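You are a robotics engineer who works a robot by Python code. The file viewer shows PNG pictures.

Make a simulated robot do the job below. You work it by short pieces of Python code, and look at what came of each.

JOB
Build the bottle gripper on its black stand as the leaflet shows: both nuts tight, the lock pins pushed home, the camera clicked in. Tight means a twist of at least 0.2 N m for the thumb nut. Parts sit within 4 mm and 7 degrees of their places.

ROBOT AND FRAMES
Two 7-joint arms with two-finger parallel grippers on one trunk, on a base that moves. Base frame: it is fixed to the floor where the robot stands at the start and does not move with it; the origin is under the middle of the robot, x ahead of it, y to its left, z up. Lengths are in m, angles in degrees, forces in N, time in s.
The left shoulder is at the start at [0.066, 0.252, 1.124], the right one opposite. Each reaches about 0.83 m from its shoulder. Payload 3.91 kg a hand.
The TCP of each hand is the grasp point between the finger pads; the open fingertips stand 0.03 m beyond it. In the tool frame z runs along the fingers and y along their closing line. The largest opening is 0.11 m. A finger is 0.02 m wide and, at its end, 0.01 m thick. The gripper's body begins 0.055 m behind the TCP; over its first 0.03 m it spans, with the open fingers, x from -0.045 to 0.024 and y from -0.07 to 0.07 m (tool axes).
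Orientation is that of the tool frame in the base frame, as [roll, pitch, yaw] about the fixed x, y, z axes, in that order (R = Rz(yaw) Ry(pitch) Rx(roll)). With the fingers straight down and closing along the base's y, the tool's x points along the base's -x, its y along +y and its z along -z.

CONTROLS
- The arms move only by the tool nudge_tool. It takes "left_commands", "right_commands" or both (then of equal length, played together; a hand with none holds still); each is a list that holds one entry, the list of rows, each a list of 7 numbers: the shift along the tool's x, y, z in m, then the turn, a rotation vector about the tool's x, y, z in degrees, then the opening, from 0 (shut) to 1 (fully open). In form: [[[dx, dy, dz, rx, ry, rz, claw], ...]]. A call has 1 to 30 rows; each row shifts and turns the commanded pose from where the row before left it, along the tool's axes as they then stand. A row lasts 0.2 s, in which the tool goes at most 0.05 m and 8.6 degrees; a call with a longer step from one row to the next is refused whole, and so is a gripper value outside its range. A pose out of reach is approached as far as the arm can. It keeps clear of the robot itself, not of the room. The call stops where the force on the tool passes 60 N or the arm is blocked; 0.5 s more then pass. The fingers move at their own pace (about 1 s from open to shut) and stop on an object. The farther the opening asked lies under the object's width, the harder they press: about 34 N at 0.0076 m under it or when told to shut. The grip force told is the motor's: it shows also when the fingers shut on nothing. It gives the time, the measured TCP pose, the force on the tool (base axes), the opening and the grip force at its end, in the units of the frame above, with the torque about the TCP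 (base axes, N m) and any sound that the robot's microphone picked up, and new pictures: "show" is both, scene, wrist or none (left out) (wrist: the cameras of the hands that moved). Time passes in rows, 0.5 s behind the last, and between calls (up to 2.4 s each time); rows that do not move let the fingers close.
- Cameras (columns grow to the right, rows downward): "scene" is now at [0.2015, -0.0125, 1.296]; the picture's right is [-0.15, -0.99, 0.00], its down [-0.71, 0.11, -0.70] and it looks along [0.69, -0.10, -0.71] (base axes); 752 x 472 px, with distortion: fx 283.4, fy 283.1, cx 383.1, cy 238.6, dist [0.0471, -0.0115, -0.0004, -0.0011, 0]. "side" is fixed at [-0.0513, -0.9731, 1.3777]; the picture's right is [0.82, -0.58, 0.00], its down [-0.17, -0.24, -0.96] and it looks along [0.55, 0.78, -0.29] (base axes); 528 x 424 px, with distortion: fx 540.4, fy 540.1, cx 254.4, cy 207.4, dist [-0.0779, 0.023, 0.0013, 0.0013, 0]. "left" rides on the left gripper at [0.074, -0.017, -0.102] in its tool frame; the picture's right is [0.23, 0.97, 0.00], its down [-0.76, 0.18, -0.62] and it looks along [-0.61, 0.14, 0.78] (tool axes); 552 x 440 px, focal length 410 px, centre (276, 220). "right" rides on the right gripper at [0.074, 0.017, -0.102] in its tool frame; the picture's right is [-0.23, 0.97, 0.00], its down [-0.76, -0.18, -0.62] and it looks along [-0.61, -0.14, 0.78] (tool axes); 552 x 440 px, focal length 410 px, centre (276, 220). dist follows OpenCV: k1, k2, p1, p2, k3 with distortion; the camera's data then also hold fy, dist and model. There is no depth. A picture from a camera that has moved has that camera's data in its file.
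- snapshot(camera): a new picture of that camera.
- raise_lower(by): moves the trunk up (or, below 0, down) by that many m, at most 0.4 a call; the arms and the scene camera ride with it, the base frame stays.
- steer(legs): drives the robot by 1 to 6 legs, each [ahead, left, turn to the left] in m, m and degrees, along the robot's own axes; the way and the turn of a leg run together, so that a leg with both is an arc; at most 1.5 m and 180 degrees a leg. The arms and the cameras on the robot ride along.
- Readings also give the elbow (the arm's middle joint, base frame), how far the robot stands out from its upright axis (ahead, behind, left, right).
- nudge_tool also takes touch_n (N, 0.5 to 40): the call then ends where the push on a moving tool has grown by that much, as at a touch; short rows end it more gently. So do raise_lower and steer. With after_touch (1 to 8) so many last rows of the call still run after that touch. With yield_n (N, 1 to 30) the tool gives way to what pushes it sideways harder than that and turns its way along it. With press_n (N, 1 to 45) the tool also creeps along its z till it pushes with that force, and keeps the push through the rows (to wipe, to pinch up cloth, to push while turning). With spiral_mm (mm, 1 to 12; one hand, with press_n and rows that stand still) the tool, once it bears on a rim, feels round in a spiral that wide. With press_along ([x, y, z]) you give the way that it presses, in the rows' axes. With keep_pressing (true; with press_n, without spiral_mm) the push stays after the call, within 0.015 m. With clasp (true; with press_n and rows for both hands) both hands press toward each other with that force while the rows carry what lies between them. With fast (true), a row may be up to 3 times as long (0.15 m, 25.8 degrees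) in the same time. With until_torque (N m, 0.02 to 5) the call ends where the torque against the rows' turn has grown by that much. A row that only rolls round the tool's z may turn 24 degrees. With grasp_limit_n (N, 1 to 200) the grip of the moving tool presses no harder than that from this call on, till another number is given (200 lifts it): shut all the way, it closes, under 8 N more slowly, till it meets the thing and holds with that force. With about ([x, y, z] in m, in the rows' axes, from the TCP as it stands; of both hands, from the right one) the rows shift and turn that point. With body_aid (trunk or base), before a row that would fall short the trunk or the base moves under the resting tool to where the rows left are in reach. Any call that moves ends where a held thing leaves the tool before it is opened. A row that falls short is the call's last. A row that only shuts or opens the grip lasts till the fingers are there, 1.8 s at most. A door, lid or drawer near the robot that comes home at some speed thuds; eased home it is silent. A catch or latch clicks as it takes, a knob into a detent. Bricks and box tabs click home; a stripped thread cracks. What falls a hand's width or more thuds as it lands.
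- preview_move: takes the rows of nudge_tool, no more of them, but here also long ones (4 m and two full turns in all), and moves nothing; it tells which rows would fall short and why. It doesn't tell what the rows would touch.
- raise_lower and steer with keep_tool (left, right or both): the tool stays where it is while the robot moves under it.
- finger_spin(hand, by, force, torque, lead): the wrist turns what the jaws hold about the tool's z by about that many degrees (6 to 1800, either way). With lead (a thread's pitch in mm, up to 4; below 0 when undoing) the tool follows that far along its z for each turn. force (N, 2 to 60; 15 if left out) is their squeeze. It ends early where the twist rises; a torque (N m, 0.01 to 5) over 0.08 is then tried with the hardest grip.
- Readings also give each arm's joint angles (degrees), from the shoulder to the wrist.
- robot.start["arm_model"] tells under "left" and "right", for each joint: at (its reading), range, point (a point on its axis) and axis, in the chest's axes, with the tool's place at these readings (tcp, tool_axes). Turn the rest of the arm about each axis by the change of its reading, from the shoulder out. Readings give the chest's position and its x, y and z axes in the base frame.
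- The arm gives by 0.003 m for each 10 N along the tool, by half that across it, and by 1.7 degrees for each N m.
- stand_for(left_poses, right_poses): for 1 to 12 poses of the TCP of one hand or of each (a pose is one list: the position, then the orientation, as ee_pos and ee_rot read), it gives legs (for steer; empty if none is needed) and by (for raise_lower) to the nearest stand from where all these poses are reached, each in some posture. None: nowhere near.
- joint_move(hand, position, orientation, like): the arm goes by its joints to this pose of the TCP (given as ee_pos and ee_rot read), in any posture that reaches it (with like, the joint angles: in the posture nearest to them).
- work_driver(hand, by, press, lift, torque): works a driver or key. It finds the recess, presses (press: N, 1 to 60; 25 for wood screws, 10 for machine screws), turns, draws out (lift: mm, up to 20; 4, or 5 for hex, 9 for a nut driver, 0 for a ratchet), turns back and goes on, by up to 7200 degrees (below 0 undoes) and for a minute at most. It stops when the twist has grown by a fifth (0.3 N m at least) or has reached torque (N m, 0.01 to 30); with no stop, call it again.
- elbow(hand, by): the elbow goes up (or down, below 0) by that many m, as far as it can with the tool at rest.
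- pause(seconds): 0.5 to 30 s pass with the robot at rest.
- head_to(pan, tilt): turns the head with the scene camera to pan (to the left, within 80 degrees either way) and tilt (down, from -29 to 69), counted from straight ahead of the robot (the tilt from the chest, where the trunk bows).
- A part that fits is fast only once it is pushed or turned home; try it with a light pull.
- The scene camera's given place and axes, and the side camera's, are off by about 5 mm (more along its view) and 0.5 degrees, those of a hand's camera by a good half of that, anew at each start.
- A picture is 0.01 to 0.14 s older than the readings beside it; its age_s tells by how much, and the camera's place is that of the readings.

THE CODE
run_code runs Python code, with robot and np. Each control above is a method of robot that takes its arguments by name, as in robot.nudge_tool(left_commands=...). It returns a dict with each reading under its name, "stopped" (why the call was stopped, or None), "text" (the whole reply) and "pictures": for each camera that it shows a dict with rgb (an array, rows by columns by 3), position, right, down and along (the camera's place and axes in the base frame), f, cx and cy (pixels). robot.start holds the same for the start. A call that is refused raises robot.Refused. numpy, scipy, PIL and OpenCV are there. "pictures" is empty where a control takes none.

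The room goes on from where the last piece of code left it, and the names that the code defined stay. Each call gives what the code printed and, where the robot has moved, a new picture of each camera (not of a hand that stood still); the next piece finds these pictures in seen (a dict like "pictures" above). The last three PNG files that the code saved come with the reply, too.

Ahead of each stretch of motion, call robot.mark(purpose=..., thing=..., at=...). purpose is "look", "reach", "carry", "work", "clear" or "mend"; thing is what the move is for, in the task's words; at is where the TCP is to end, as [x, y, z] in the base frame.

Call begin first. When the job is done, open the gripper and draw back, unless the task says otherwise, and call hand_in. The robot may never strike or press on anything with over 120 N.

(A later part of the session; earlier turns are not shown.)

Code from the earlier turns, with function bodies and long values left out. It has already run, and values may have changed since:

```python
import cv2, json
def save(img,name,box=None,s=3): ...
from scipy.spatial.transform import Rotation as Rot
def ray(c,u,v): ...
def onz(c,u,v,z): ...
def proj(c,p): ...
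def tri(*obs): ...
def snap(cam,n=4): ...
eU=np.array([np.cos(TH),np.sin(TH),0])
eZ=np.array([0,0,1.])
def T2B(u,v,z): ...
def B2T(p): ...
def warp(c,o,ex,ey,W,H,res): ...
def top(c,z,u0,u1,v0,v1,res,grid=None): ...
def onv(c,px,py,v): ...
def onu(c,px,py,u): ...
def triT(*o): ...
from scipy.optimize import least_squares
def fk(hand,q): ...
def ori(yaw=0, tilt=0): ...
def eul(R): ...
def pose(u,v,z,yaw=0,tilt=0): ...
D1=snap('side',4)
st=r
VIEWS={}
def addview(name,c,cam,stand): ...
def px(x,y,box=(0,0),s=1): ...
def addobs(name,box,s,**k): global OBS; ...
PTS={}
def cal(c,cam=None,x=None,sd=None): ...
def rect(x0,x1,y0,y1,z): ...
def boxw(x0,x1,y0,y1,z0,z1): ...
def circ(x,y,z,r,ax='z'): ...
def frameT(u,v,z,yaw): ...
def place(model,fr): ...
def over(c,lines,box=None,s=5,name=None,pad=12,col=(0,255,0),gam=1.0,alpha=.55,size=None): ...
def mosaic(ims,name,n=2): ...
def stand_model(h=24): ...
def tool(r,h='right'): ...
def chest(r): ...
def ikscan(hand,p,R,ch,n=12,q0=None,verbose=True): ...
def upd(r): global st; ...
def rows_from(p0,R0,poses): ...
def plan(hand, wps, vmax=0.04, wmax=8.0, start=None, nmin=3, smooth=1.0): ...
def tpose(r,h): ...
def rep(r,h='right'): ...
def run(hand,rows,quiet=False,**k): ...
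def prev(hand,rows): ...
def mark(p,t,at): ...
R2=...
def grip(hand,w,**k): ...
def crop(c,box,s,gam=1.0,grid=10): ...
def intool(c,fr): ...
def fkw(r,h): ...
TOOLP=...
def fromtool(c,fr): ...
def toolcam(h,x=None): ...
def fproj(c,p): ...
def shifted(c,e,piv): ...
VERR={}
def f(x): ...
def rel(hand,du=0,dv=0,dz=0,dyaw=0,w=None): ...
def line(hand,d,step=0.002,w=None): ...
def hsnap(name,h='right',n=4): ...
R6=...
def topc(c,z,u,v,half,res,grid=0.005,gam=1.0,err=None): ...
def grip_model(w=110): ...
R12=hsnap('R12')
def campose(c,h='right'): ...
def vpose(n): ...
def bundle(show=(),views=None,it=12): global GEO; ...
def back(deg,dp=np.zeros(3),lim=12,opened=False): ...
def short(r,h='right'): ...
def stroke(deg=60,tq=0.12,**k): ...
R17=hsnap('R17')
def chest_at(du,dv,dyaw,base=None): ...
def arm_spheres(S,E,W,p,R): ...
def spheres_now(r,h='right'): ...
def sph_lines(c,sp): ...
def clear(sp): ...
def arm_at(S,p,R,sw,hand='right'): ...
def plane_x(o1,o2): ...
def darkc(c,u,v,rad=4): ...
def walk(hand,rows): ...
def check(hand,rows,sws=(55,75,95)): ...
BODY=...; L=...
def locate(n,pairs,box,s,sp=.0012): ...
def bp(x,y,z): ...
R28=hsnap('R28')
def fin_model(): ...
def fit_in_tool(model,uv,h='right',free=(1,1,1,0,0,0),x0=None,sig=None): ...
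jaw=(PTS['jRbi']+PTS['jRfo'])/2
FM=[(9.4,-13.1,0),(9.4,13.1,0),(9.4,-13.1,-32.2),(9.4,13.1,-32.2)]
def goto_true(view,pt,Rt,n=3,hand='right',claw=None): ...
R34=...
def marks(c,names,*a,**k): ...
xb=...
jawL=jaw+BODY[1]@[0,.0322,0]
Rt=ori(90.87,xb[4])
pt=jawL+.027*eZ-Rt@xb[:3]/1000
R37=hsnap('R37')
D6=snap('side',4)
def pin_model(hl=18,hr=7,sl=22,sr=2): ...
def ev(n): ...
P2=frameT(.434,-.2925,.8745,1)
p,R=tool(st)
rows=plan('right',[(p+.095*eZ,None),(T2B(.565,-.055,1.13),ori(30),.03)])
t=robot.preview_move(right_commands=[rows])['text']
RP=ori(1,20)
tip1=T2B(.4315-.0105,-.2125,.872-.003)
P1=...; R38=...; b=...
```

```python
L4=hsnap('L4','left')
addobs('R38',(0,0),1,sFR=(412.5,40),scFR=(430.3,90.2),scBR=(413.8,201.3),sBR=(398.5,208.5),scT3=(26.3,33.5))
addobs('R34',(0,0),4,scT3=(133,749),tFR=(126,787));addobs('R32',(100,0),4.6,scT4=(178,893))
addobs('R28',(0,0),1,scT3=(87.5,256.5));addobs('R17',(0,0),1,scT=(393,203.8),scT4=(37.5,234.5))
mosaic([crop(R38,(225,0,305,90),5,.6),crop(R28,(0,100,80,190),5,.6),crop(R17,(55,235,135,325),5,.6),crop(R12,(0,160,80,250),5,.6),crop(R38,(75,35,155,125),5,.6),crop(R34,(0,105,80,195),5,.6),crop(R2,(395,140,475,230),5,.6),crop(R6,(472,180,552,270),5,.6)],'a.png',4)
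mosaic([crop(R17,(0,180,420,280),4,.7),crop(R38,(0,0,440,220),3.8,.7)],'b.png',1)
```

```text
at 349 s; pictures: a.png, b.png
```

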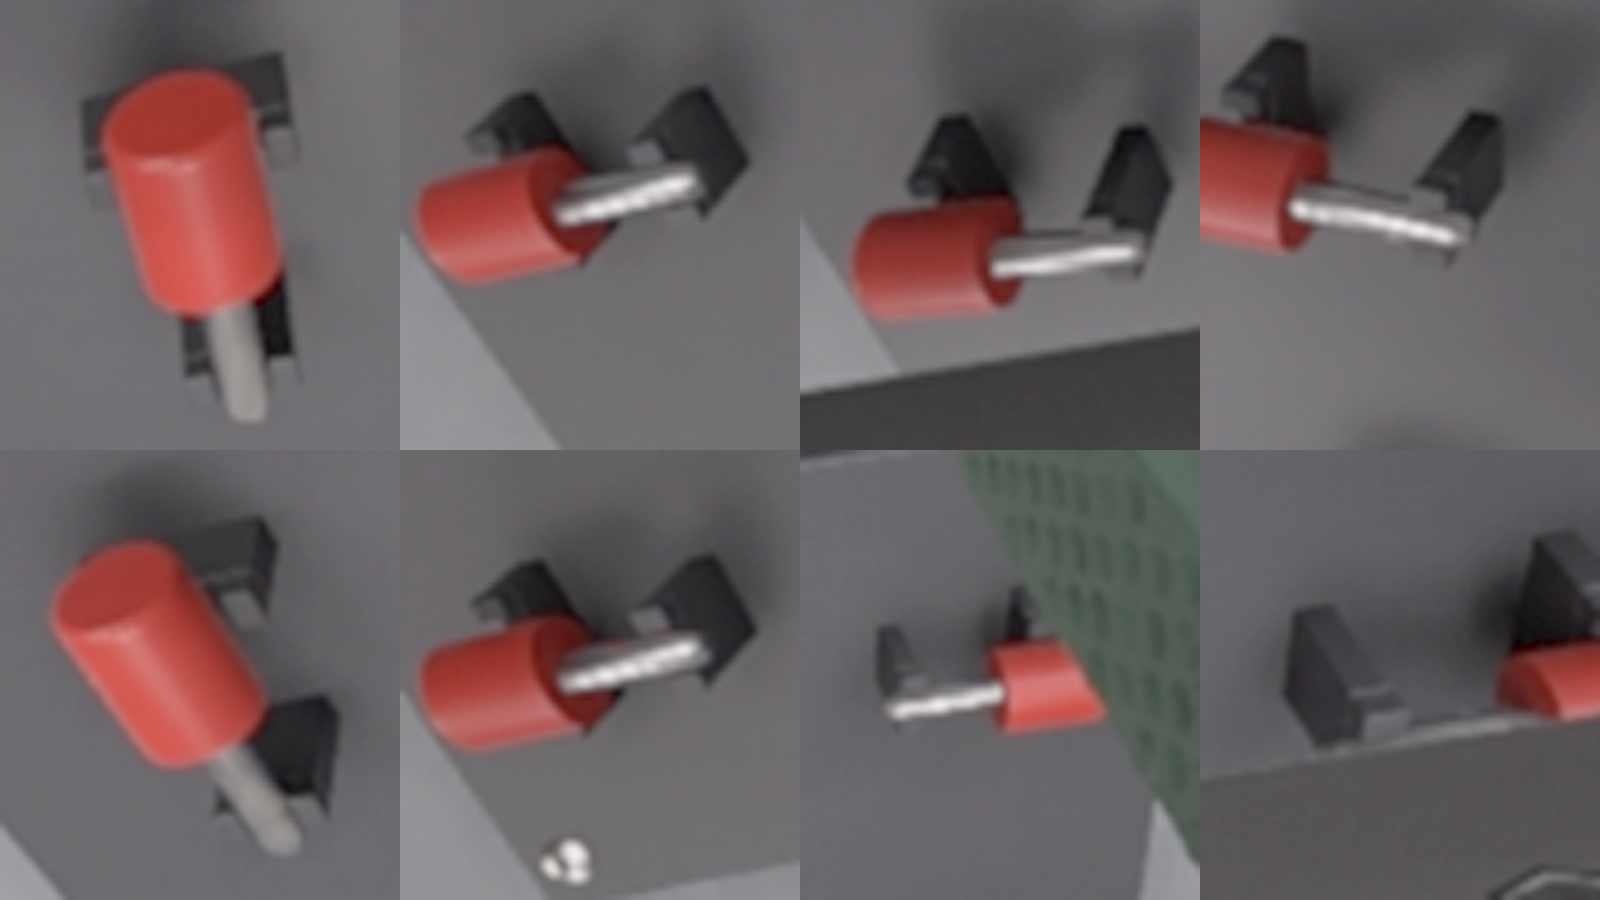

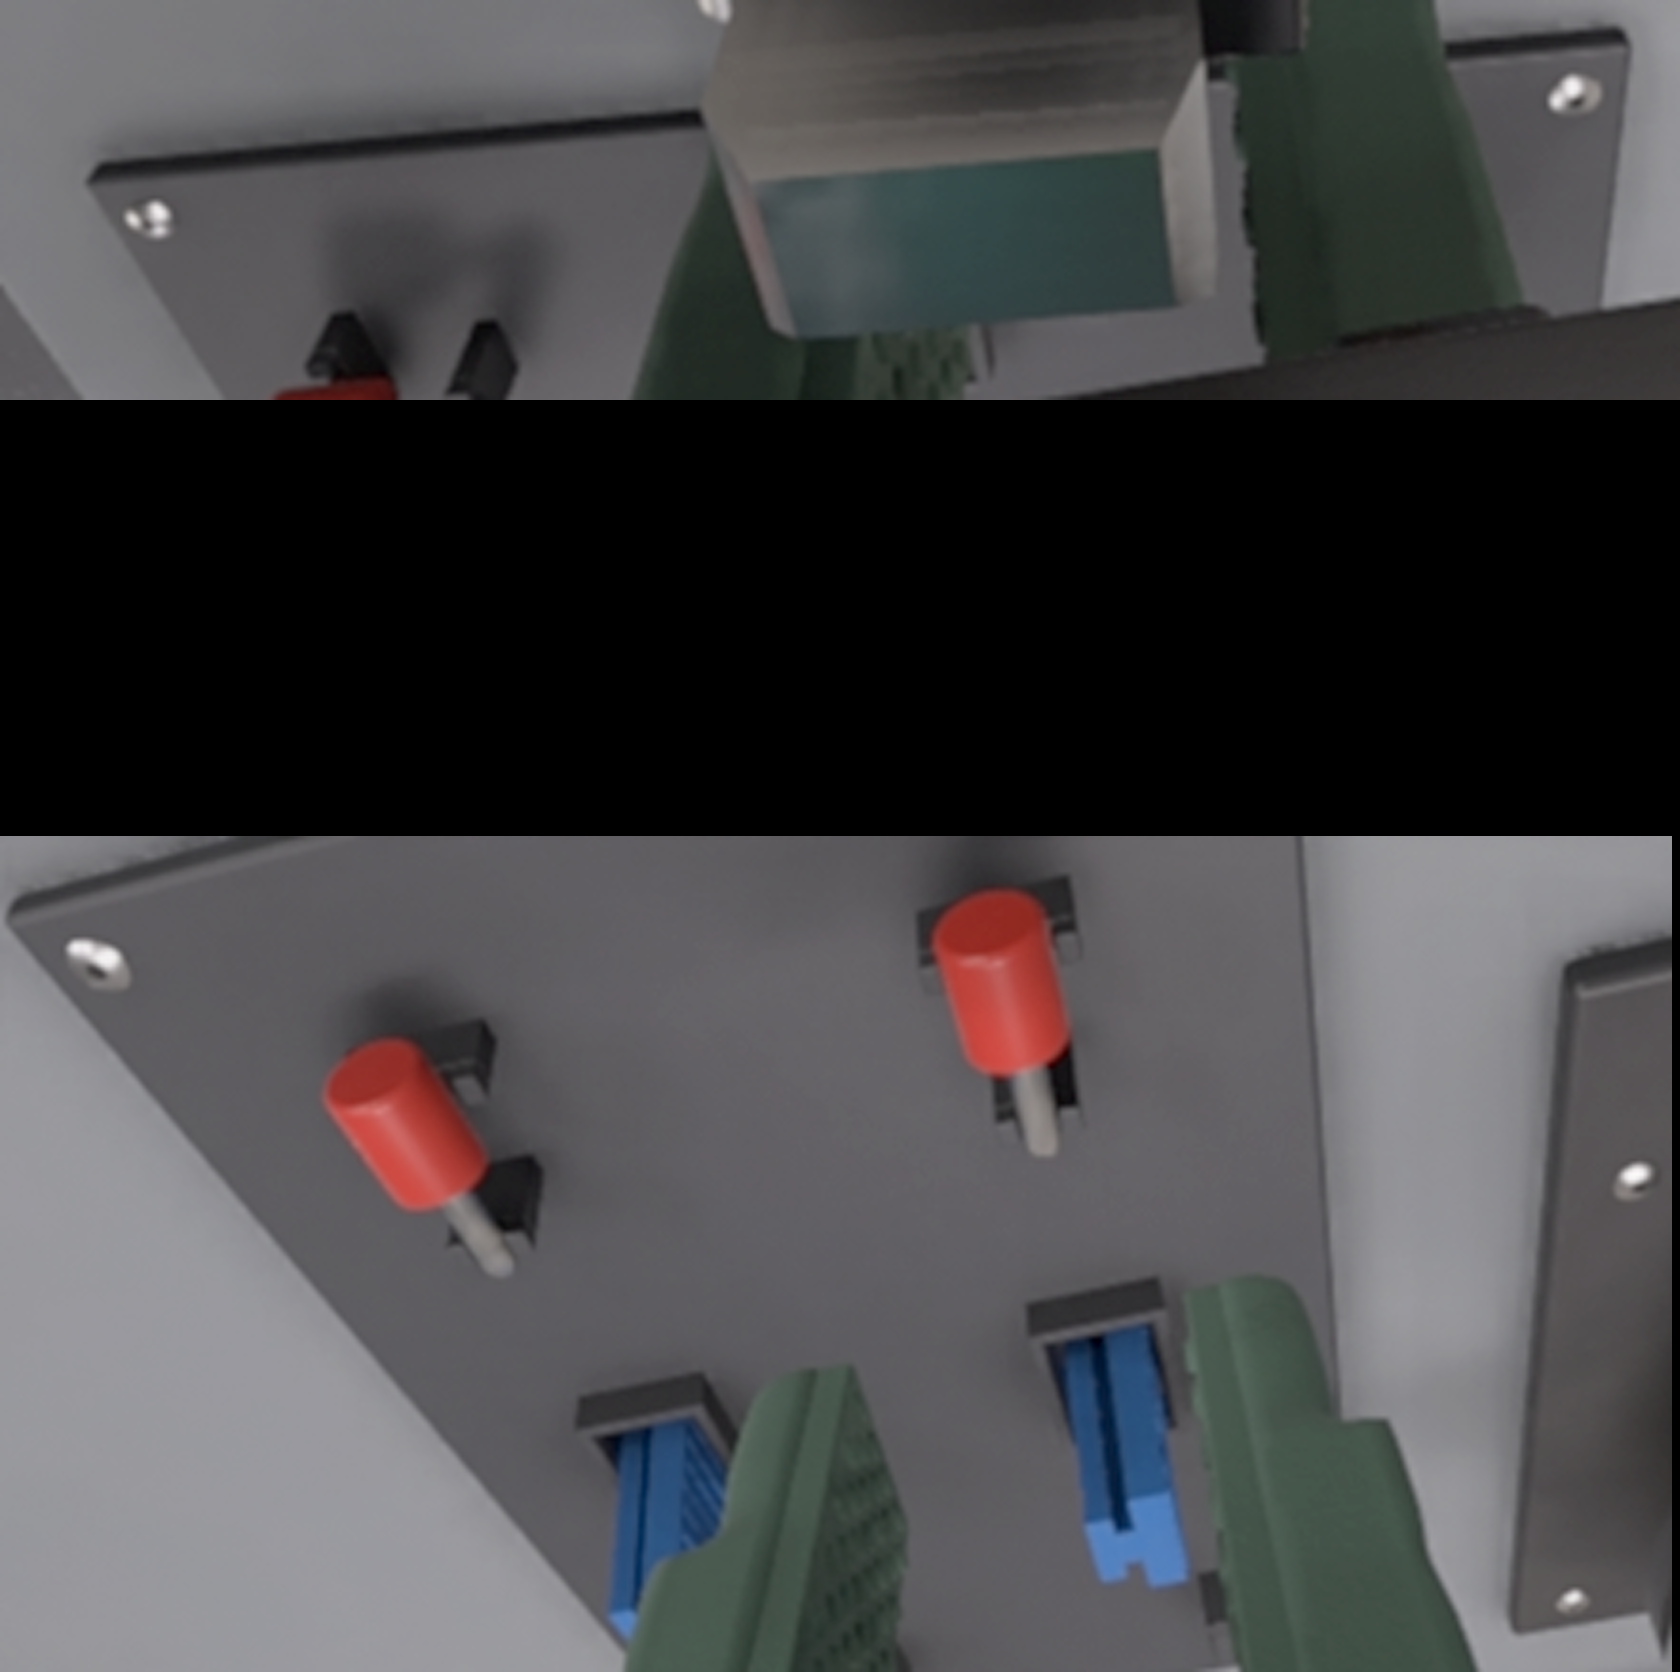

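```python
addobs('R38',(0,0),3.8,scT3=(97,970-836),scFR=(1634,1184-836),scBR=(1572,1601-836),sFR=(1572,992-836),sBR=(1517,1633-836),tFR=(6,918-836))
addobs('R17',(0,180),4,scT=(1576,97),scT4=(148,220),tFL=(87,185),tBL=(1631,42),tRfi=(755,181),tRbi=(1160,149),tRbo=(1176,305),tRfo=(796,338))
addobs('R38',(225,0),5,e1=(281,147),e1b=(279,52),g1=(287,370),q1t=(248,407))
addobs('R28',(0,100),5,e1=(88,146),e1b=(105,95),g1=(246,152),q1t=(292,181))
addobs('R17',(55,235),5,e1=(124,197),e1b=(143,119),g1=(301,226),q1t=(339,245))
addobs('R12',(0,160),5,e1=(39,103),e1b=(73,36),g1=(229,196),q1t=(263,231))
addobs('R38',(75,35),5,e2=(241,161),e2b=(262,67),q2t=(284,389))
addobs('R34',(0,105),5,e2=(92,163),e2b=(112,112),q2t=(296,197))
addobs('R2',(395,140),5,q2t=(90,261))
bundle(('e1','e1b','g1','q1t','e2','e2b','q2t'),views=('R38','R28','R17','R34','R12'))
from scipy import ndimage as ndi
def red_contour(c,uv,thr=None,up=4):
    u,v=int(uv[0]),int(uv[1]);H,W=c['rgb'].shape[:2];x0,y0=max(0,u-60),max(0,v-60)
    a=np.asarray(c['rgb'],np.float32)[y0:v+60,x0:u+60];s=cv2.resize(a[...,0]-(a[...,1]+a[...,2])/2,None,fx=up,fy=up,interpolation=cv2.INTER_CUBIC)
    m=s>25;lab,_=ndi.label(m);m=lab==lab[(v-y0)*up,(u-x0)*up]
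    m=ndi.binary_fill_holes(ndi.binary_dilation(m,iterations=4)&(s>np.maximum(12,.5*ndi.maximum_filter(s,5*up))))
    cs=max(cv2.findContours(m.astype(np.uint8),cv2.RETR_EXTERNAL,cv2.CHAIN_APPROX_NONE)[0],key=len)[::4,0]
    q=(cs+.5)/up-.5+[x0,y0];return q[(q[:,0]>1)&(q[:,1]>1)&(q[:,0]<W-2)]
from scipy.spatial import ConvexHull
def cyl_pts(o,ax,hl,hr,ch=.0006):
    a=np.cross(ax,[.1,.2,1.]);a/=np.linalg.norm(a);b=np.cross(ax,a);t=np.linspace(0,2*np.pi,60,endpoint=False)[:,None];ring=np.cos(t)*a+np.sin(t)*b
    return np.vstack([o+ax*s_+ring*r_ for s_,r_ in((0,hr-ch),(-ch,hr),(-hl+ch,hr),(-hl,hr-ch))])
def hull_d(P2,q): e=ConvexHull(P2).equations;return (q@e[:,:2].T+e[:,2]).max(1)
def axis(yw,pt): return T2B(np.cos(np.radians(yw))*np.cos(np.radians(pt)),np.sin(np.radians(yw))*np.cos(np.radians(pt)),np.sin(np.radians(pt)))
PIN={}
for k,o0,vs in((1,[.4315,-.2125,.872],('R38','R28','R17','R12')),(2,[.433,-.291,.872],('R38','R34'))):
    cs=[cal(ev(v)) for v in vs];qs=[red_contour(c,fproj(c,T2B(*o0)-eU*.005)[0]) for c in cs]
    def f(x):
        o=T2B(*x[:3]/1000);ax=axis(x[3],x[4]);X=cyl_pts(o,ax,x[5]/1000,x[6]/1000)
        return np.concatenate([hull_d(fproj(c,X),q) for c,q in zip(cs,qs)]+[np.cross(PTS['q%dt'%k]-o,ax)*8000])
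    s=least_squares(f,list(np.array(o0)*1000)+[1,0,16.5,7],loss='soft_l1',f_scale=.5);PIN[k]=s.x;print(k,s.x.round(2),'rms',np.sqrt(np.mean(s.fun**2)).round(2),'shaft',B2T(PTS['q%dt'%k])*1000-s.x[:3])
```

```text
right [ 0.4  1.5 -2.2] [-0.2   0.37 -0.1 ]
e1 [ 0.4231 -0.2037  0.868 ]
e1b [ 0.4213 -0.2023  0.8561]
e2 [ 0.4243 -0.2836  0.868 ]
e2b [ 0.4222 -0.2815  0.8568]
g1 [ 0.4451 -0.2073  0.8719]
q1t [ 0.4486 -0.212   0.8717]
q2t [ 0.4496 -0.2916  0.872 ]
R12 rms 0.32 [ 0.2  0.2 -0.5] [-0.07 -0.05 -0.12] {'tRfo': [0.4, -1.1]} [ 0.5512 -0.1056  0.961 ]
R17 rms 0.34 [ 0.7  0.3 -0.2] [ 0.05 -0.01 -0.06] {} [ 0.553  -0.106   0.9413]
R28 rms 0.29 [0.  0.9 0.6] [-0.    0.04 -0.05] {} [ 0.5896 -0.1968  1.0017]
R34 rms 0.23 [-0.2  0.1 -0.1] [ 0.01  0.01 -0.01] {} [ 0.5894 -0.2787  0.9958]
R38 rms 0.32 [-0.3  0.6  0.1] [ 0.04 -0.02  0.05] {} [ 0.4103 -0.2128  0.9718]
1 [ 430.91 -212.09  871.78    0.7    -0.57   15.77    6.66] rms 2.02 shaft [17.7078  0.1333 -0.1069]
2 [ 432.69 -291.74  871.97    0.79    0.05   16.43    6.61] rms 1.96 shaft [16.9007  0.1265  0.0221]
at 349 s; pictures: none, as the robot has not moved
```

```python
def pin_tcp(k,b):
    x=PIN[k];R=ori(.8,20);return T2B(*x[:3]/1000)+axis(.8,0)*-.011+b*eZ-R[:,2]*.0304,R
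pt,RP=pin_tcp(1,.012)
r=run('right',goto_true('R38',pt,RP,n=4,claw=.019))
R39=hsnap('R39')
def pin_fr(k): x=PIN[k];return frameT(*x[:3]/1000,x[3])
marks(R39,['e1','g1','q1t','e2','q2t','scT3','scFR'],'a.png',box=(0,60,520,240),s=3.2,extra=place(pin_model(16,7,18),pin_fr(1))+place(pin_model(16,7,18),pin_fr(2)),gam=.7);
```

```text
t 350.0 right [ 0.4075 -0.2126  0.9122] [ 0.7 20.  -0.1] F [ 0.  -0.2  1. ] M [ 0.01 -0.03  0.03] w 0.0196 gf 0.0 q [32.7, 83.5, -40.6, 131.7, 52.6, -63.7, 52.4] elb [ 0.12 -0.41  1.17] stop None
    ["right joints allow a turn about the tool's z of: [120.0, -220.0]"]
at 350 s; pictures: scene, right, side, a.png
```

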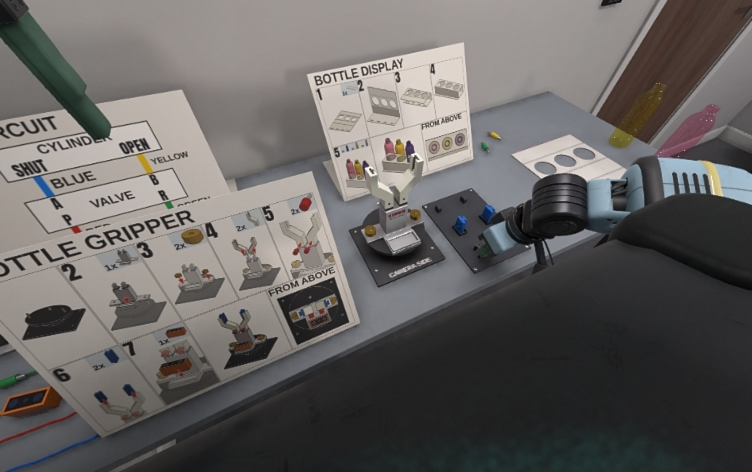

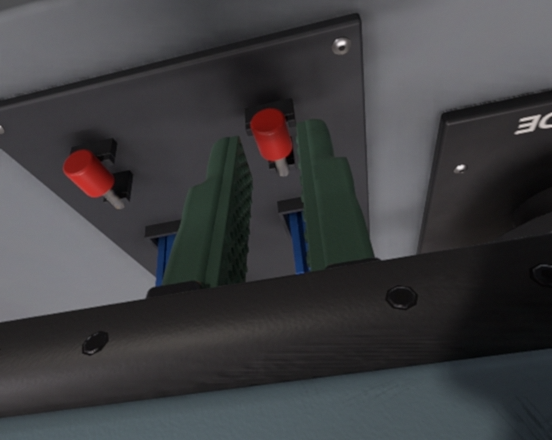

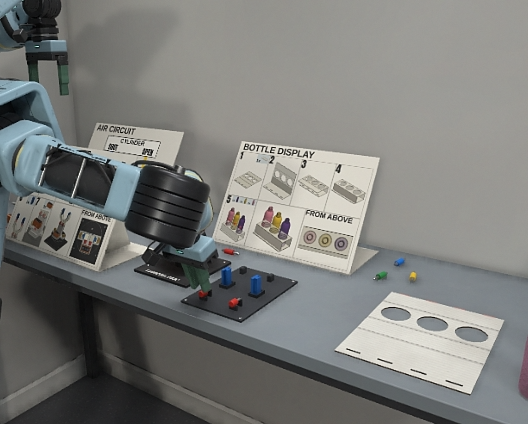

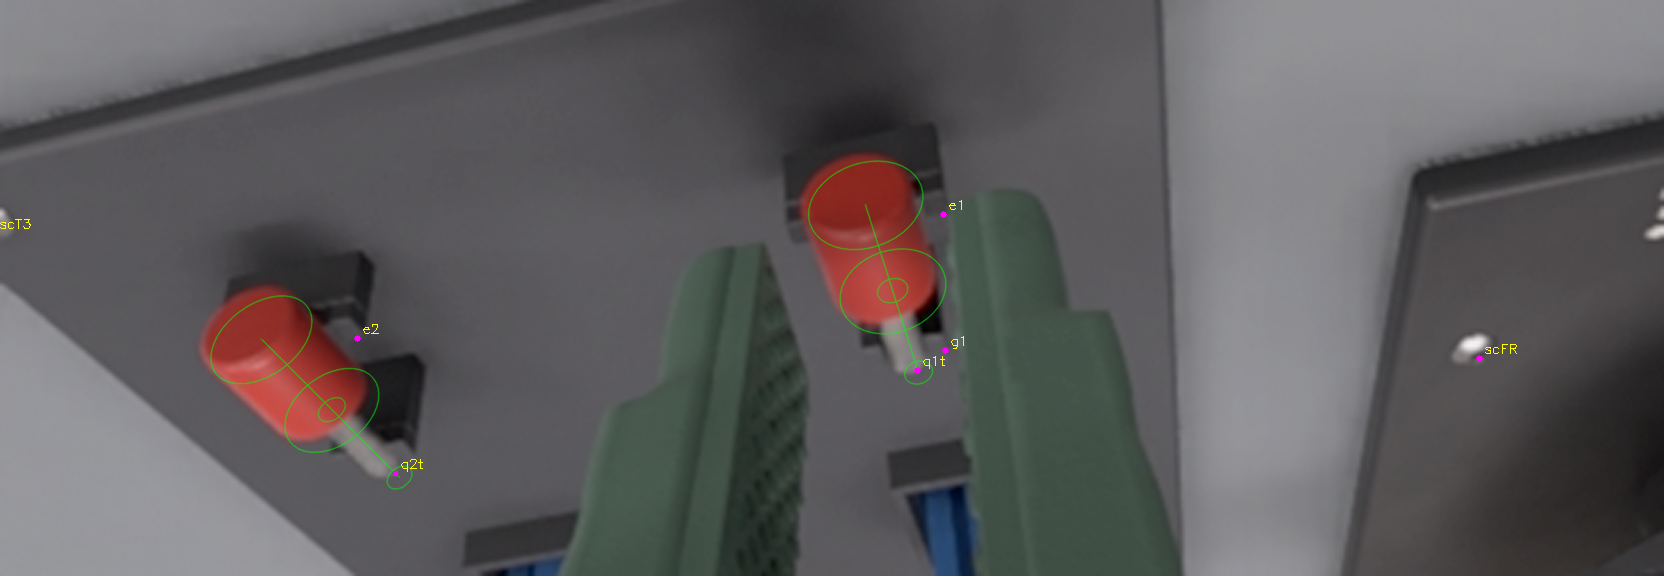

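```python
addobs('R39',(0,60),3.2,e1=(935,208),e2=(344,329),q1t=(908,361),q2t=(382,464),scFR=(1472,351),e1b=(934,122),e2b=(358,251),sFR=(1423,207))
addobs('R39',(0,0),1,scT4=darkc(R39,342,48,3))
bundle(('e1','q1t'),views=('R38','R39'))
pt,RP=pin_tcp(1,.008);rows=goto_true('R39',pt,RP,n=2)+line('right',-.0112*eZ,.0016)
r=run('right',rows,touch_n=3)
R40=hsnap('R40')
r=grip('right',0);R41=hsnap('R41')
mosaic([marks(c,['e1','g1','q1t'],None,box=(190,90,350,230),s=5,extra=place(pin_model(16,7,18),pin_fr(1)),gam=.7) for c in(R40,R41)],'a.png')
```

```text
right [ 0.4  1.4 -2. ] [-0.19  0.37 -0.1 ]
e1 [ 0.4232 -0.2036  0.868 ]
q1t [ 0.4486 -0.2119  0.8713]
R38 rms 0.33 [-0.6  0.6  0.3] [ 0.05  0.01 -0.01] {} [ 0.41   -0.2128  0.972 ]
R39 rms 0.29 [1.  1.  0.6] [-0.03 -0.06  0.1 ] {} [ 0.4085 -0.2115  0.9128]
t 352.2 right [ 0.4097 -0.2133  0.8973] [ 0.6 19.6  0.2] F [-0.4 -0.6 -0.3] M [-0.01  0.01  0.  ] w 0.0196 gf 0.0 q [31.8, 81.8, -41.4, 129.6, 51.3, -62.8, 51.6] elb [ 0.13 -0.41  1.16] stop None
    ["right joints allow a turn about the tool's z of: [200.0, -220.0]"]
t 352.8 right [ 0.4095 -0.2129  0.8976] [ 0.6 19.6  0.2] F [-0.5  1.2  1.5] M [0.07 0.04 0.04] w 0.0121 gf 33.9 q [31.8, 81.9, -41.4, 129.7, 51.4, -62.7, 51.6] elb [ 0.13 -0.41  1.16] stop None
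    ['left_mean force: [0.17, 0.07, -0.08]', 'right_mean force: [-0.62, 0.1, 0.65]', "right joints allow a turn about the tool's z of: [200.0, -220.0]"]
at 353 s; pictures: scene, right, side, a.png
```

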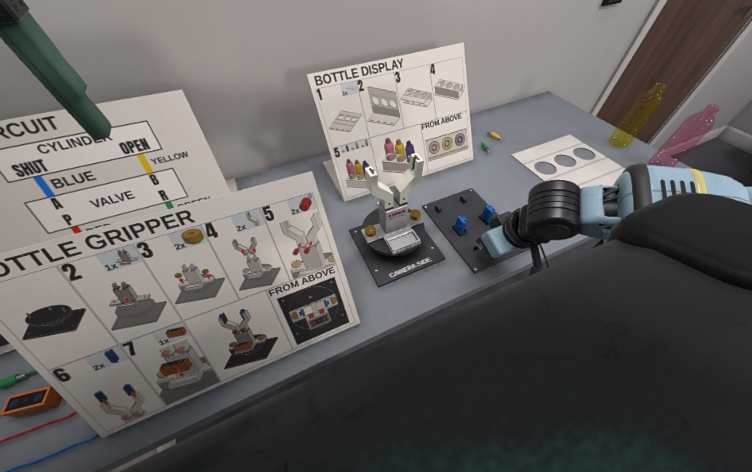

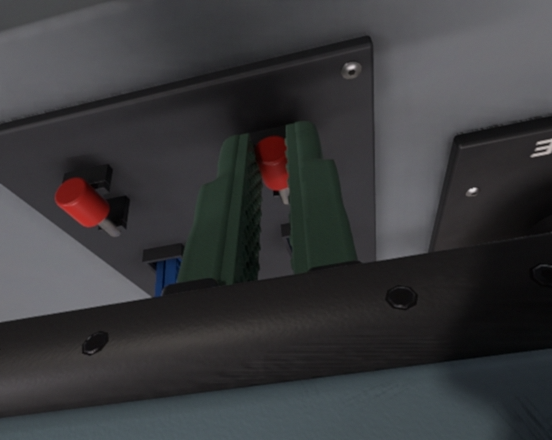

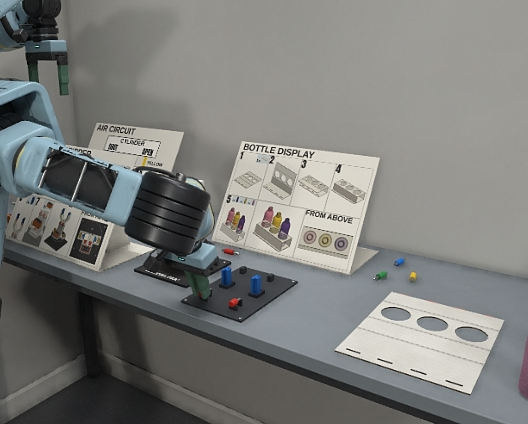

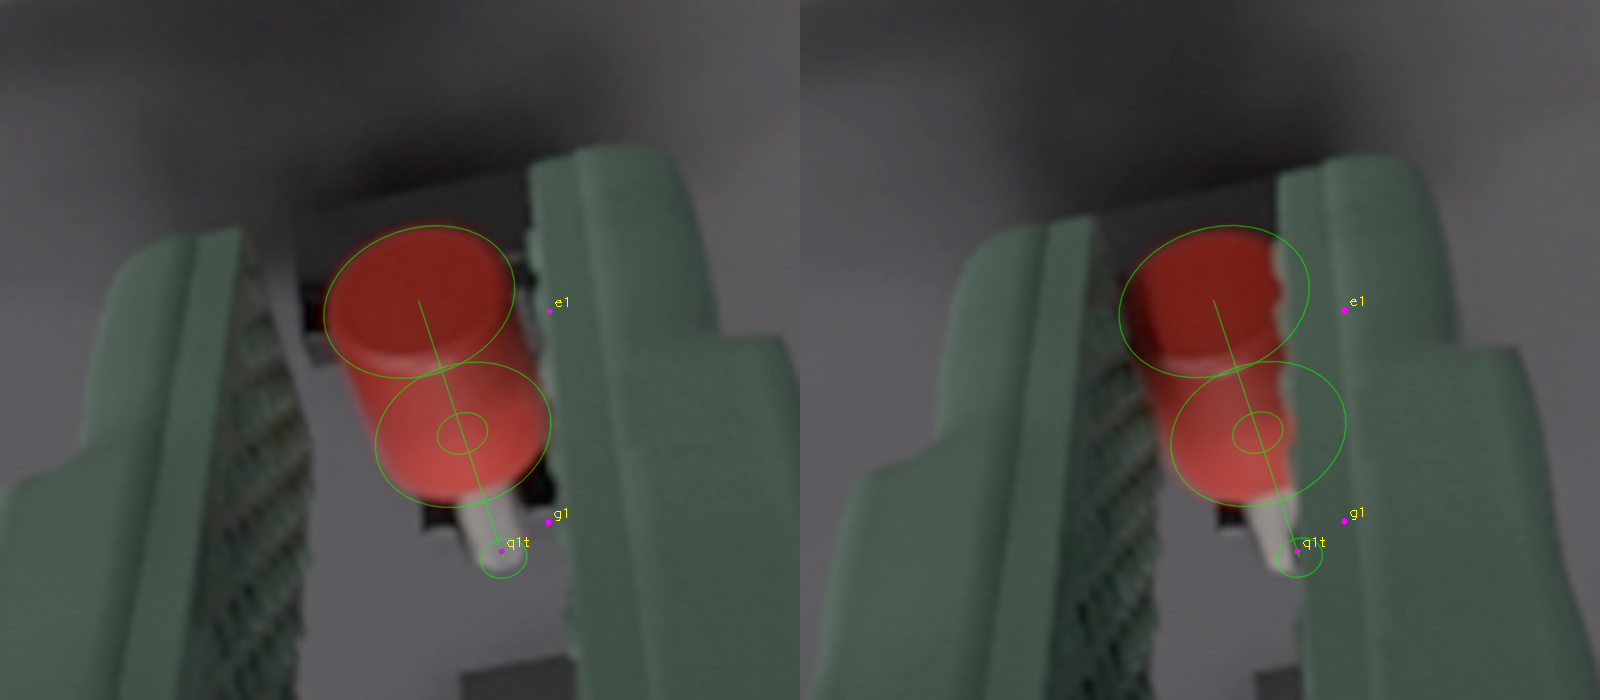

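```python
p,R=TOOLP['R40'];fr=pin_fr(1);TIP=R.T@(fr[0]+fr[1]@[.018,0,-.0002]-p);TIP[1]=0;AX=R.T@fr[1][:,0];print(TIP,AX)
holeL=bp(-13,16.2,94.8);holeR=bp(-13,-16.2,94.8);RI=ori(.87,19.7);eA=BODY[1][:,0]
pt=holeL-.007*eA-RI@TIP
mark('carry','first lock pin',pt+.025*eA)
p,R=tool(st)
rows=plan('right',[(p+.04*eZ,None),(pt+T2B(-.035,-.03,.01),RI),(pt,None)],vmax=.03)
t=robot.preview_move(right_commands=[rows])['text'];print(len(rows),t,check('right',rows))
if t.startswith('every'):
    r=run('right',rows);R42=hsnap('R42')
    PTS['_hL']=holeL;PTS['_hR']=holeR
    def held_pin(n):
        p,R=TOOLP[n];a=R@AX;y=R[:,1];return place(pin_model(16,7,18),(p+R@TIP-.018*a,np.array([a,y,np.cross(a,y)]).T))
    marks(R42,['_hL','_hR','jRfo','jRfi','jLfi','piBR','piBL','piFL','piFR','scFR','scFL','sBL','sBR'],'a.png',box=(60,0,480,280),s=3.8,extra=held_pin('R42'),gam=.7);
```

```text
[-0.0284  0.      0.0374] [-0.9421  0.0005  0.3355]
11 every row is in reach {'grip': 0.08, 'disp': 0.262, 'air': 0.387, 'wall': 0.445}
t 354.7 right [ 0.443  -0.112   1.0002] [ 0.4 19.6  0.1] F [ 0.1 -0.4  0.3] M [-0.   -0.01 -0.01] w 0.0 gf 26.6 q [54.4, 59.3, -40.0, 135.1, 57.3, -98.3, 57.8] elb [ 0.22 -0.36  1.09] stop stopped in row 7 (right hand): the held thing left the tool; the commanded pose is now the measured one
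    ["right joints allow a turn about the tool's z of: [120.0, -240.0]", 'heard: thud', 'stopped in row 7 (right hand): the held thing left the tool; the commanded pose is now the measured one']
at 355 s; pictures: scene, right, side, a.png
```

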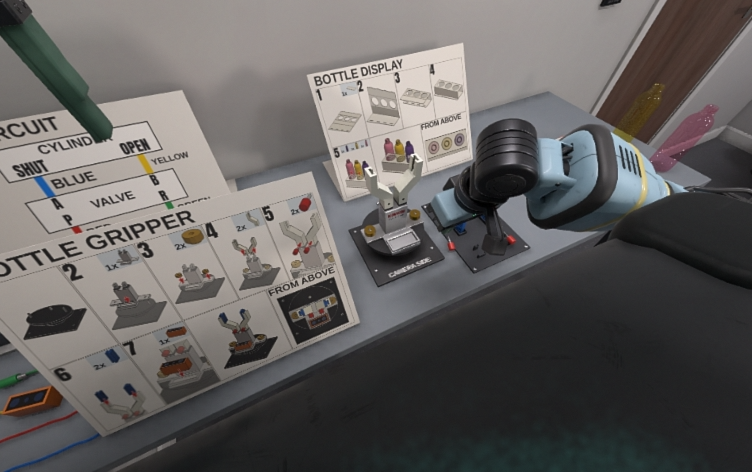

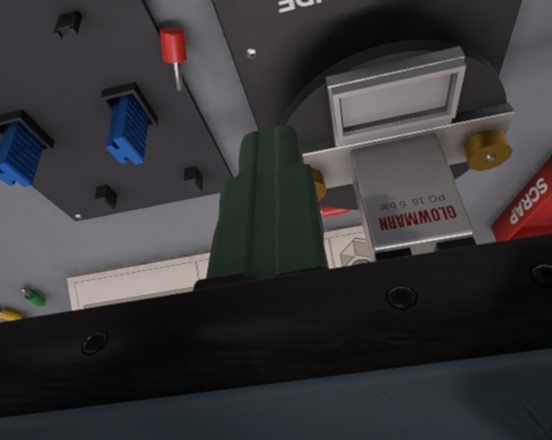

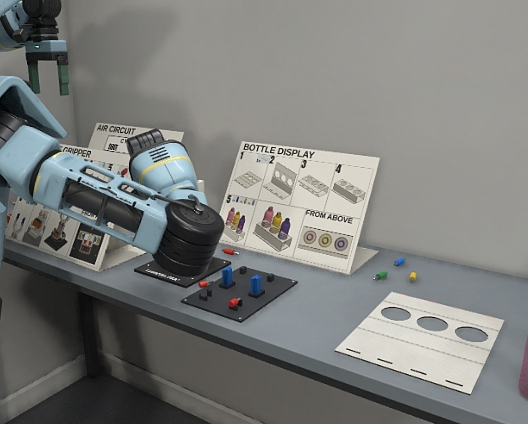

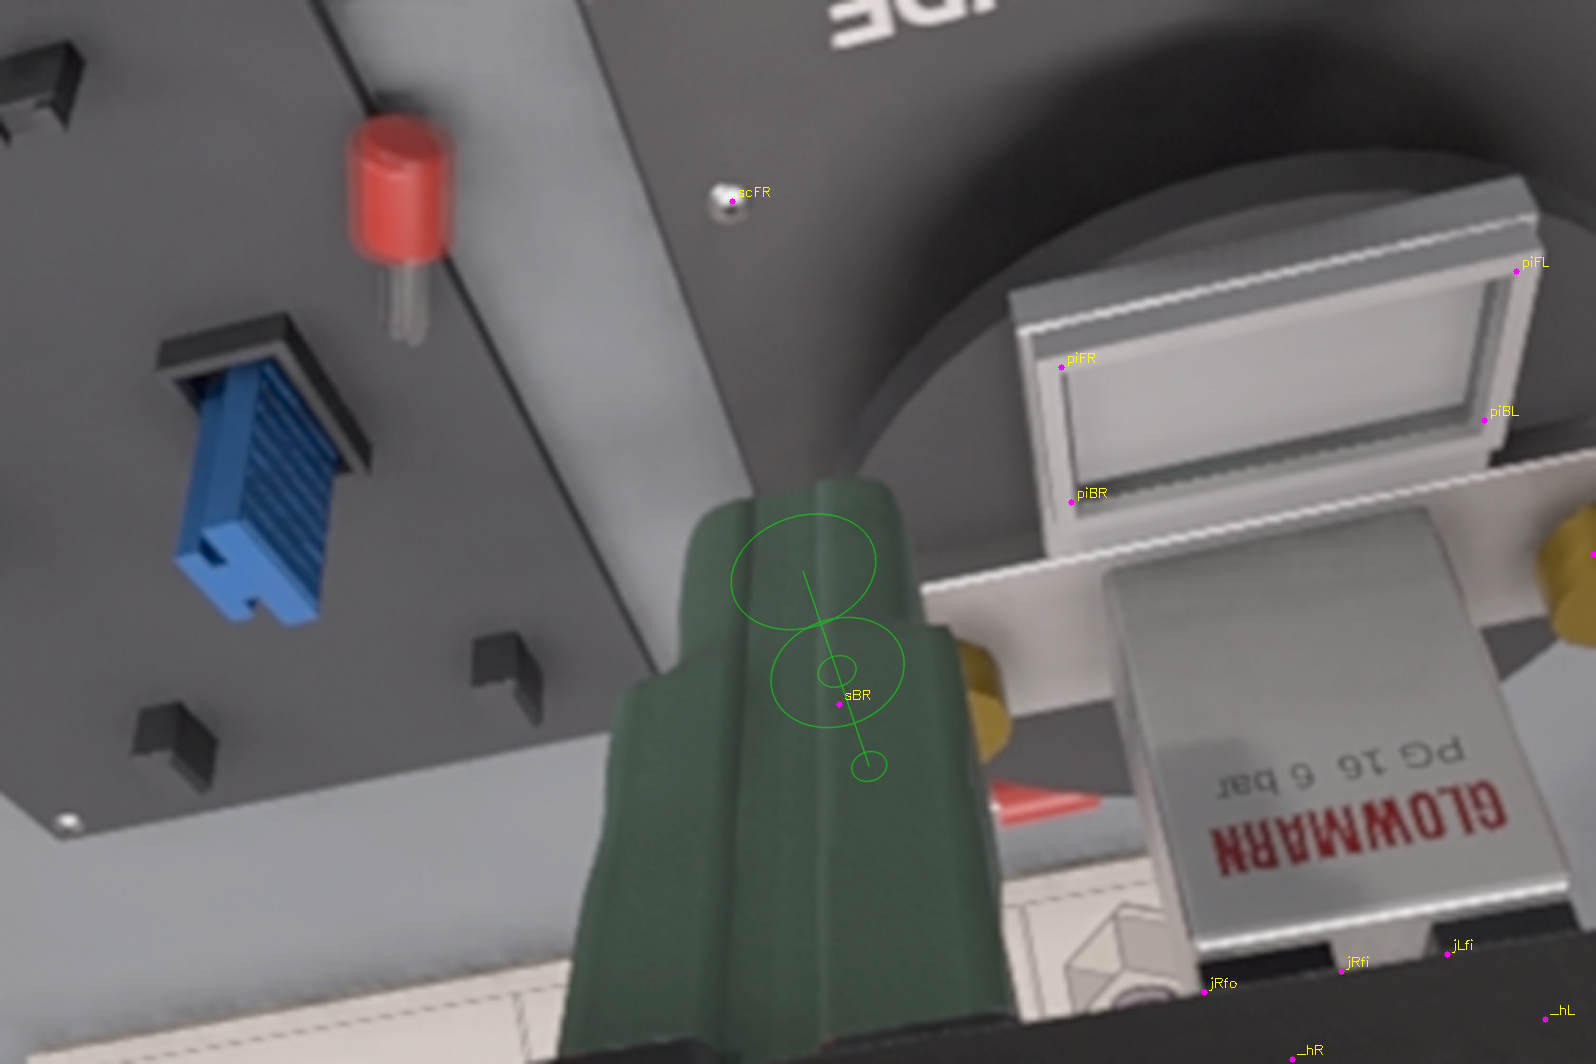

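```python
cs=[snap('right',1) for _ in range(2)]
r=upd(robot.pause(seconds=1.0))
cs+=[snap('right',1) for _ in range(2)]
mosaic([crop(c,(110,0,270,130),3,.7) for c in cs],'a.png',4)
```

```text
at 356 s; pictures: scene, side, a.png
```

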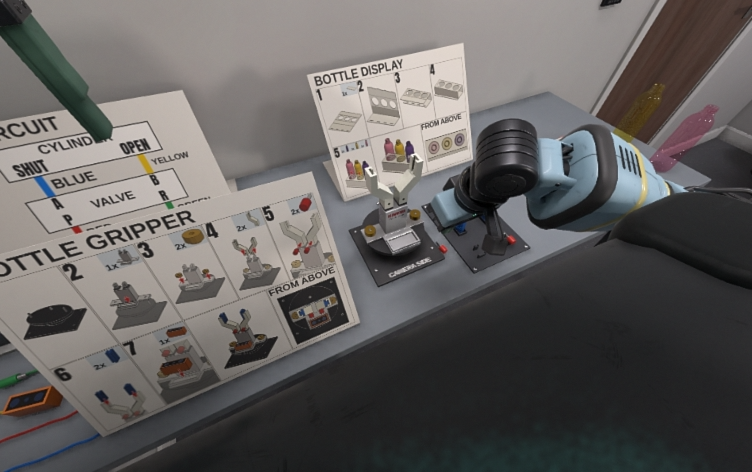

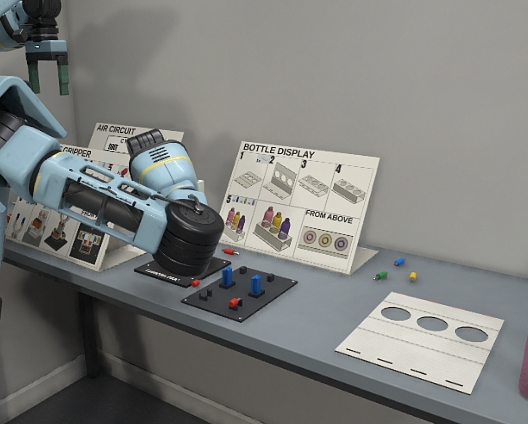

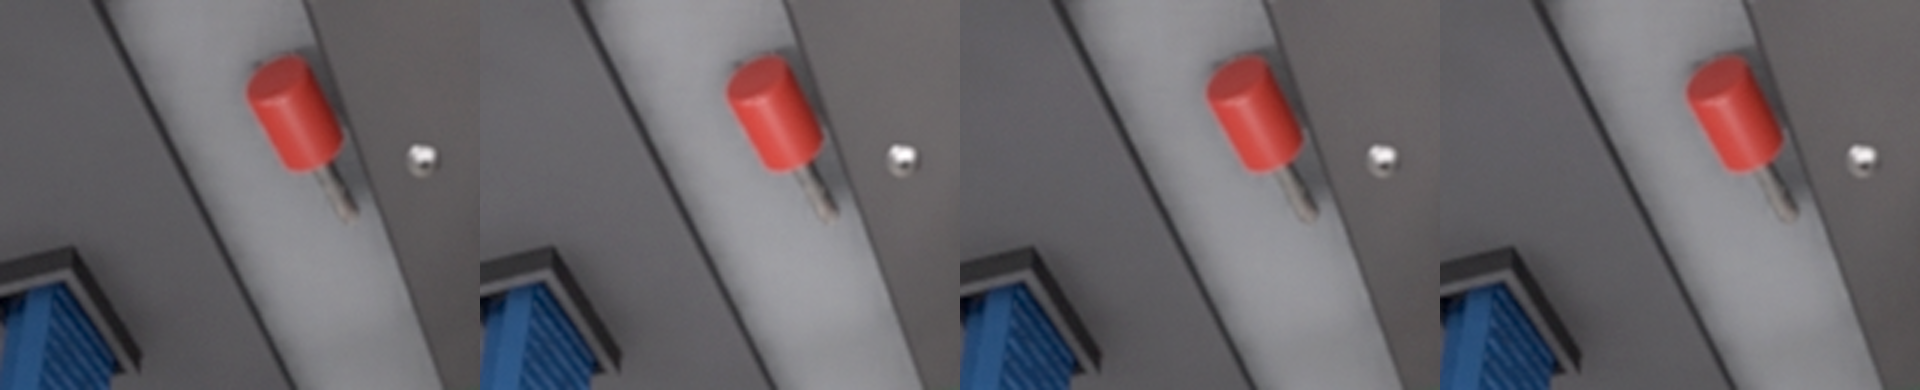

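```python
R43=hsnap('R43');S13=snap('scene',4);addview('S13',S13,'scene',1);D7=snap('side',4);addview('D7',D7,'side',1)
addobs('R43',(60,0),3.8,scFR=(729,205),piBR=(1070,502),piBL=(1484,421),piFR=(1059,368),piFL=(1517,271),scT2=(68,825),tBR=(62,839))
bundle(('sFR','tBR','tFL','tBL','scFR','e1b','n1'),views=('R43',))
cs=[cal(ev('R43')),cal(S13),cal(D7)];uvs=[(208,38),(443,249),(196,283)];qs=[red_contour(c,uv) for c,uv in zip(cs,uvs)]
o0=B2T(tri(*[(c,*uv) for c,uv in zip(cs,uvs)])[0]);print(o0)
tipuv=px(347,213,(110,0),3)
def f(x):
    o=T2B(*x[:3]/1000);ax=axis(x[3],x[4]);X=cyl_pts(o,ax,.016,.0067)
    return np.concatenate([hull_d(fproj(c,X),q)*w for c,q,w in zip(cs,qs,(1,.5,.5))]+[(fproj(cs[0],o+ax*.0175)[0]-tipuv)*3])
s=least_squares(f,list(o0*1000+[8,0,0])+[5,0],loss='soft_l1',f_scale=.5);PIN[3]=s.x;print(s.x.round(2),np.sqrt(np.mean(s.fun**2)))
def pin_fr(k): x=PIN[k];a=axis(x[3],x[4]);y=np.cross(eZ,a);y/=np.linalg.norm(y);return T2B(*x[:3]/1000),np.array([a,y,np.cross(a,y)]).T
ex=place(pin_model(16,7,18),pin_fr(3))
mosaic([over(c,ex,size=520,gam=.7,pad=pd) for c,pd in((ev('R43'),25),(S13,14),(D7,14))]+[topc(ev('R43'),.8555,.46,-.155,.03,.000115,.01,.7)],'a.png',2)
```

```text
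right [ 0.4  1.4 -2. ] [-0.2   0.37 -0.09]
e1b [ 0.4211 -0.2022  0.8557]
n1 [ 0.5445 -0.3675  0.8644]
sFR [ 0.4543 -0.1363  0.8562]
scFR [ 0.4907 -0.1238  0.8577]
tBL [ 0.6234 -0.1701  0.8536]
tBR [ 0.6247 -0.3287  0.8533]
tFL [ 0.3945 -0.1739  0.8548]
R43 rms 0.16 [ 0.3 -0.4 -0.5] [ 0.08  0.04 -0.08] {} [ 0.4435 -0.112   0.9996]
[ 0.4762 -0.1462  0.8559]
[ 483.85 -145.26  855.12    5.87   -4.25] 0.4039140194157705
at 356 s; pictures: a.png
```

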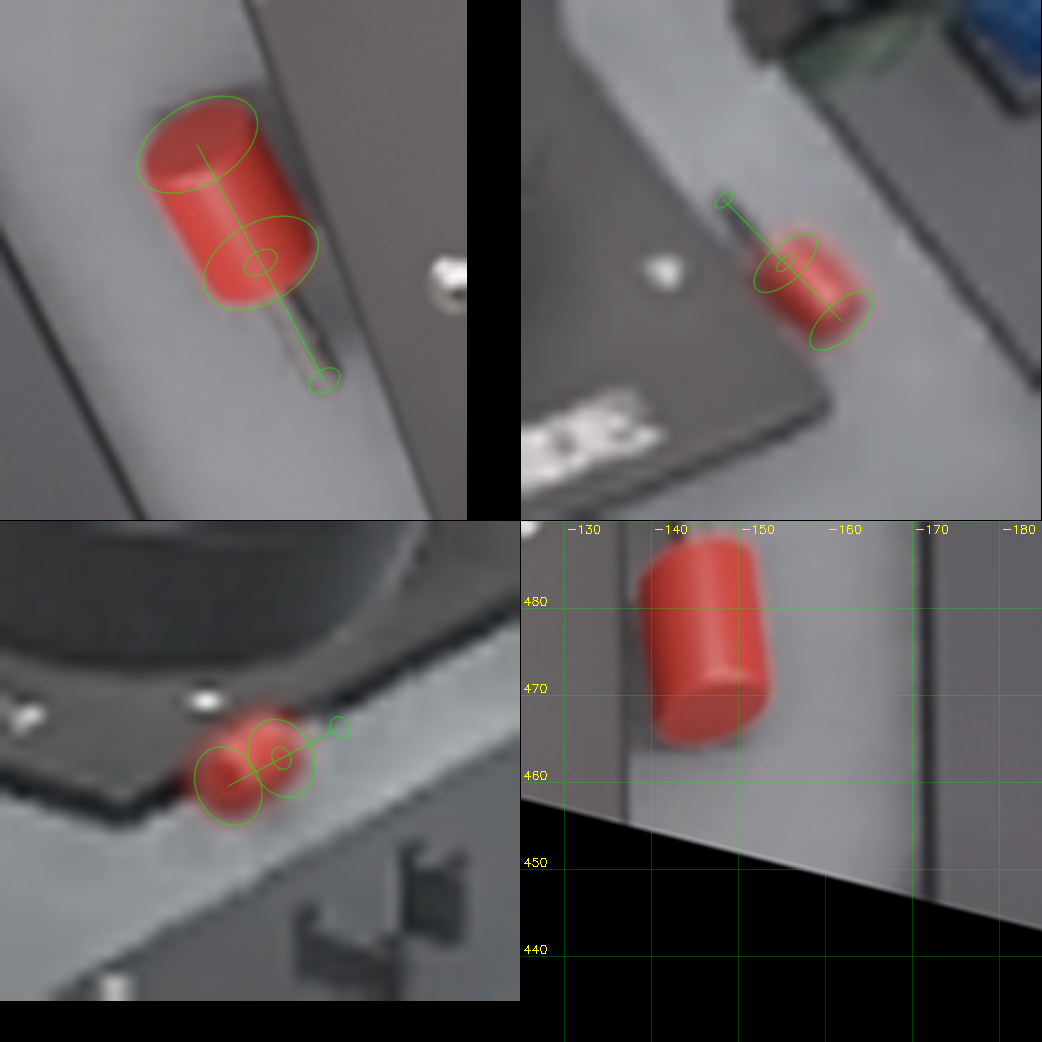

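```python
mark('mend','first lock pin',T2B(.433,-.147,.882))
R0_=ori(5.5,0);hc=T2B(.4745,-.146,.857)
pt=hc-.002*axis(5.5,0)+(.0304+.014)*eZ
p,R=tool(st)
r=run('right',plan('right',[(pt+T2B(-.004,0,.04),R0_,.022),(pt,None)],vmax=.03),grasp_limit_n=6)
R44=hsnap('R44')
marks(R44,['scFR','sFR','e1','g1','piFR','scT4'],'a.png',box=(100,40,450,240),s=4,extra=ex,gam=.7);
```

```text
t 357.8 right [ 0.4731 -0.1448  0.9011] [ 5.5  0.1 -0.1] F [ 0.2 -0.2  0.1] M [ 0.02 -0.01 -0.01] w 0.0228 gf 0.0 q [53.7, 53.4, -46.2, 110.3, 62.7, -97.5, 38.1] elb [ 0.23 -0.34  1.06] stop None
    ["right joints allow a turn about the tool's z of: [140.0, -210.0]"]
at 358 s; pictures: scene, right, side, a.png
```

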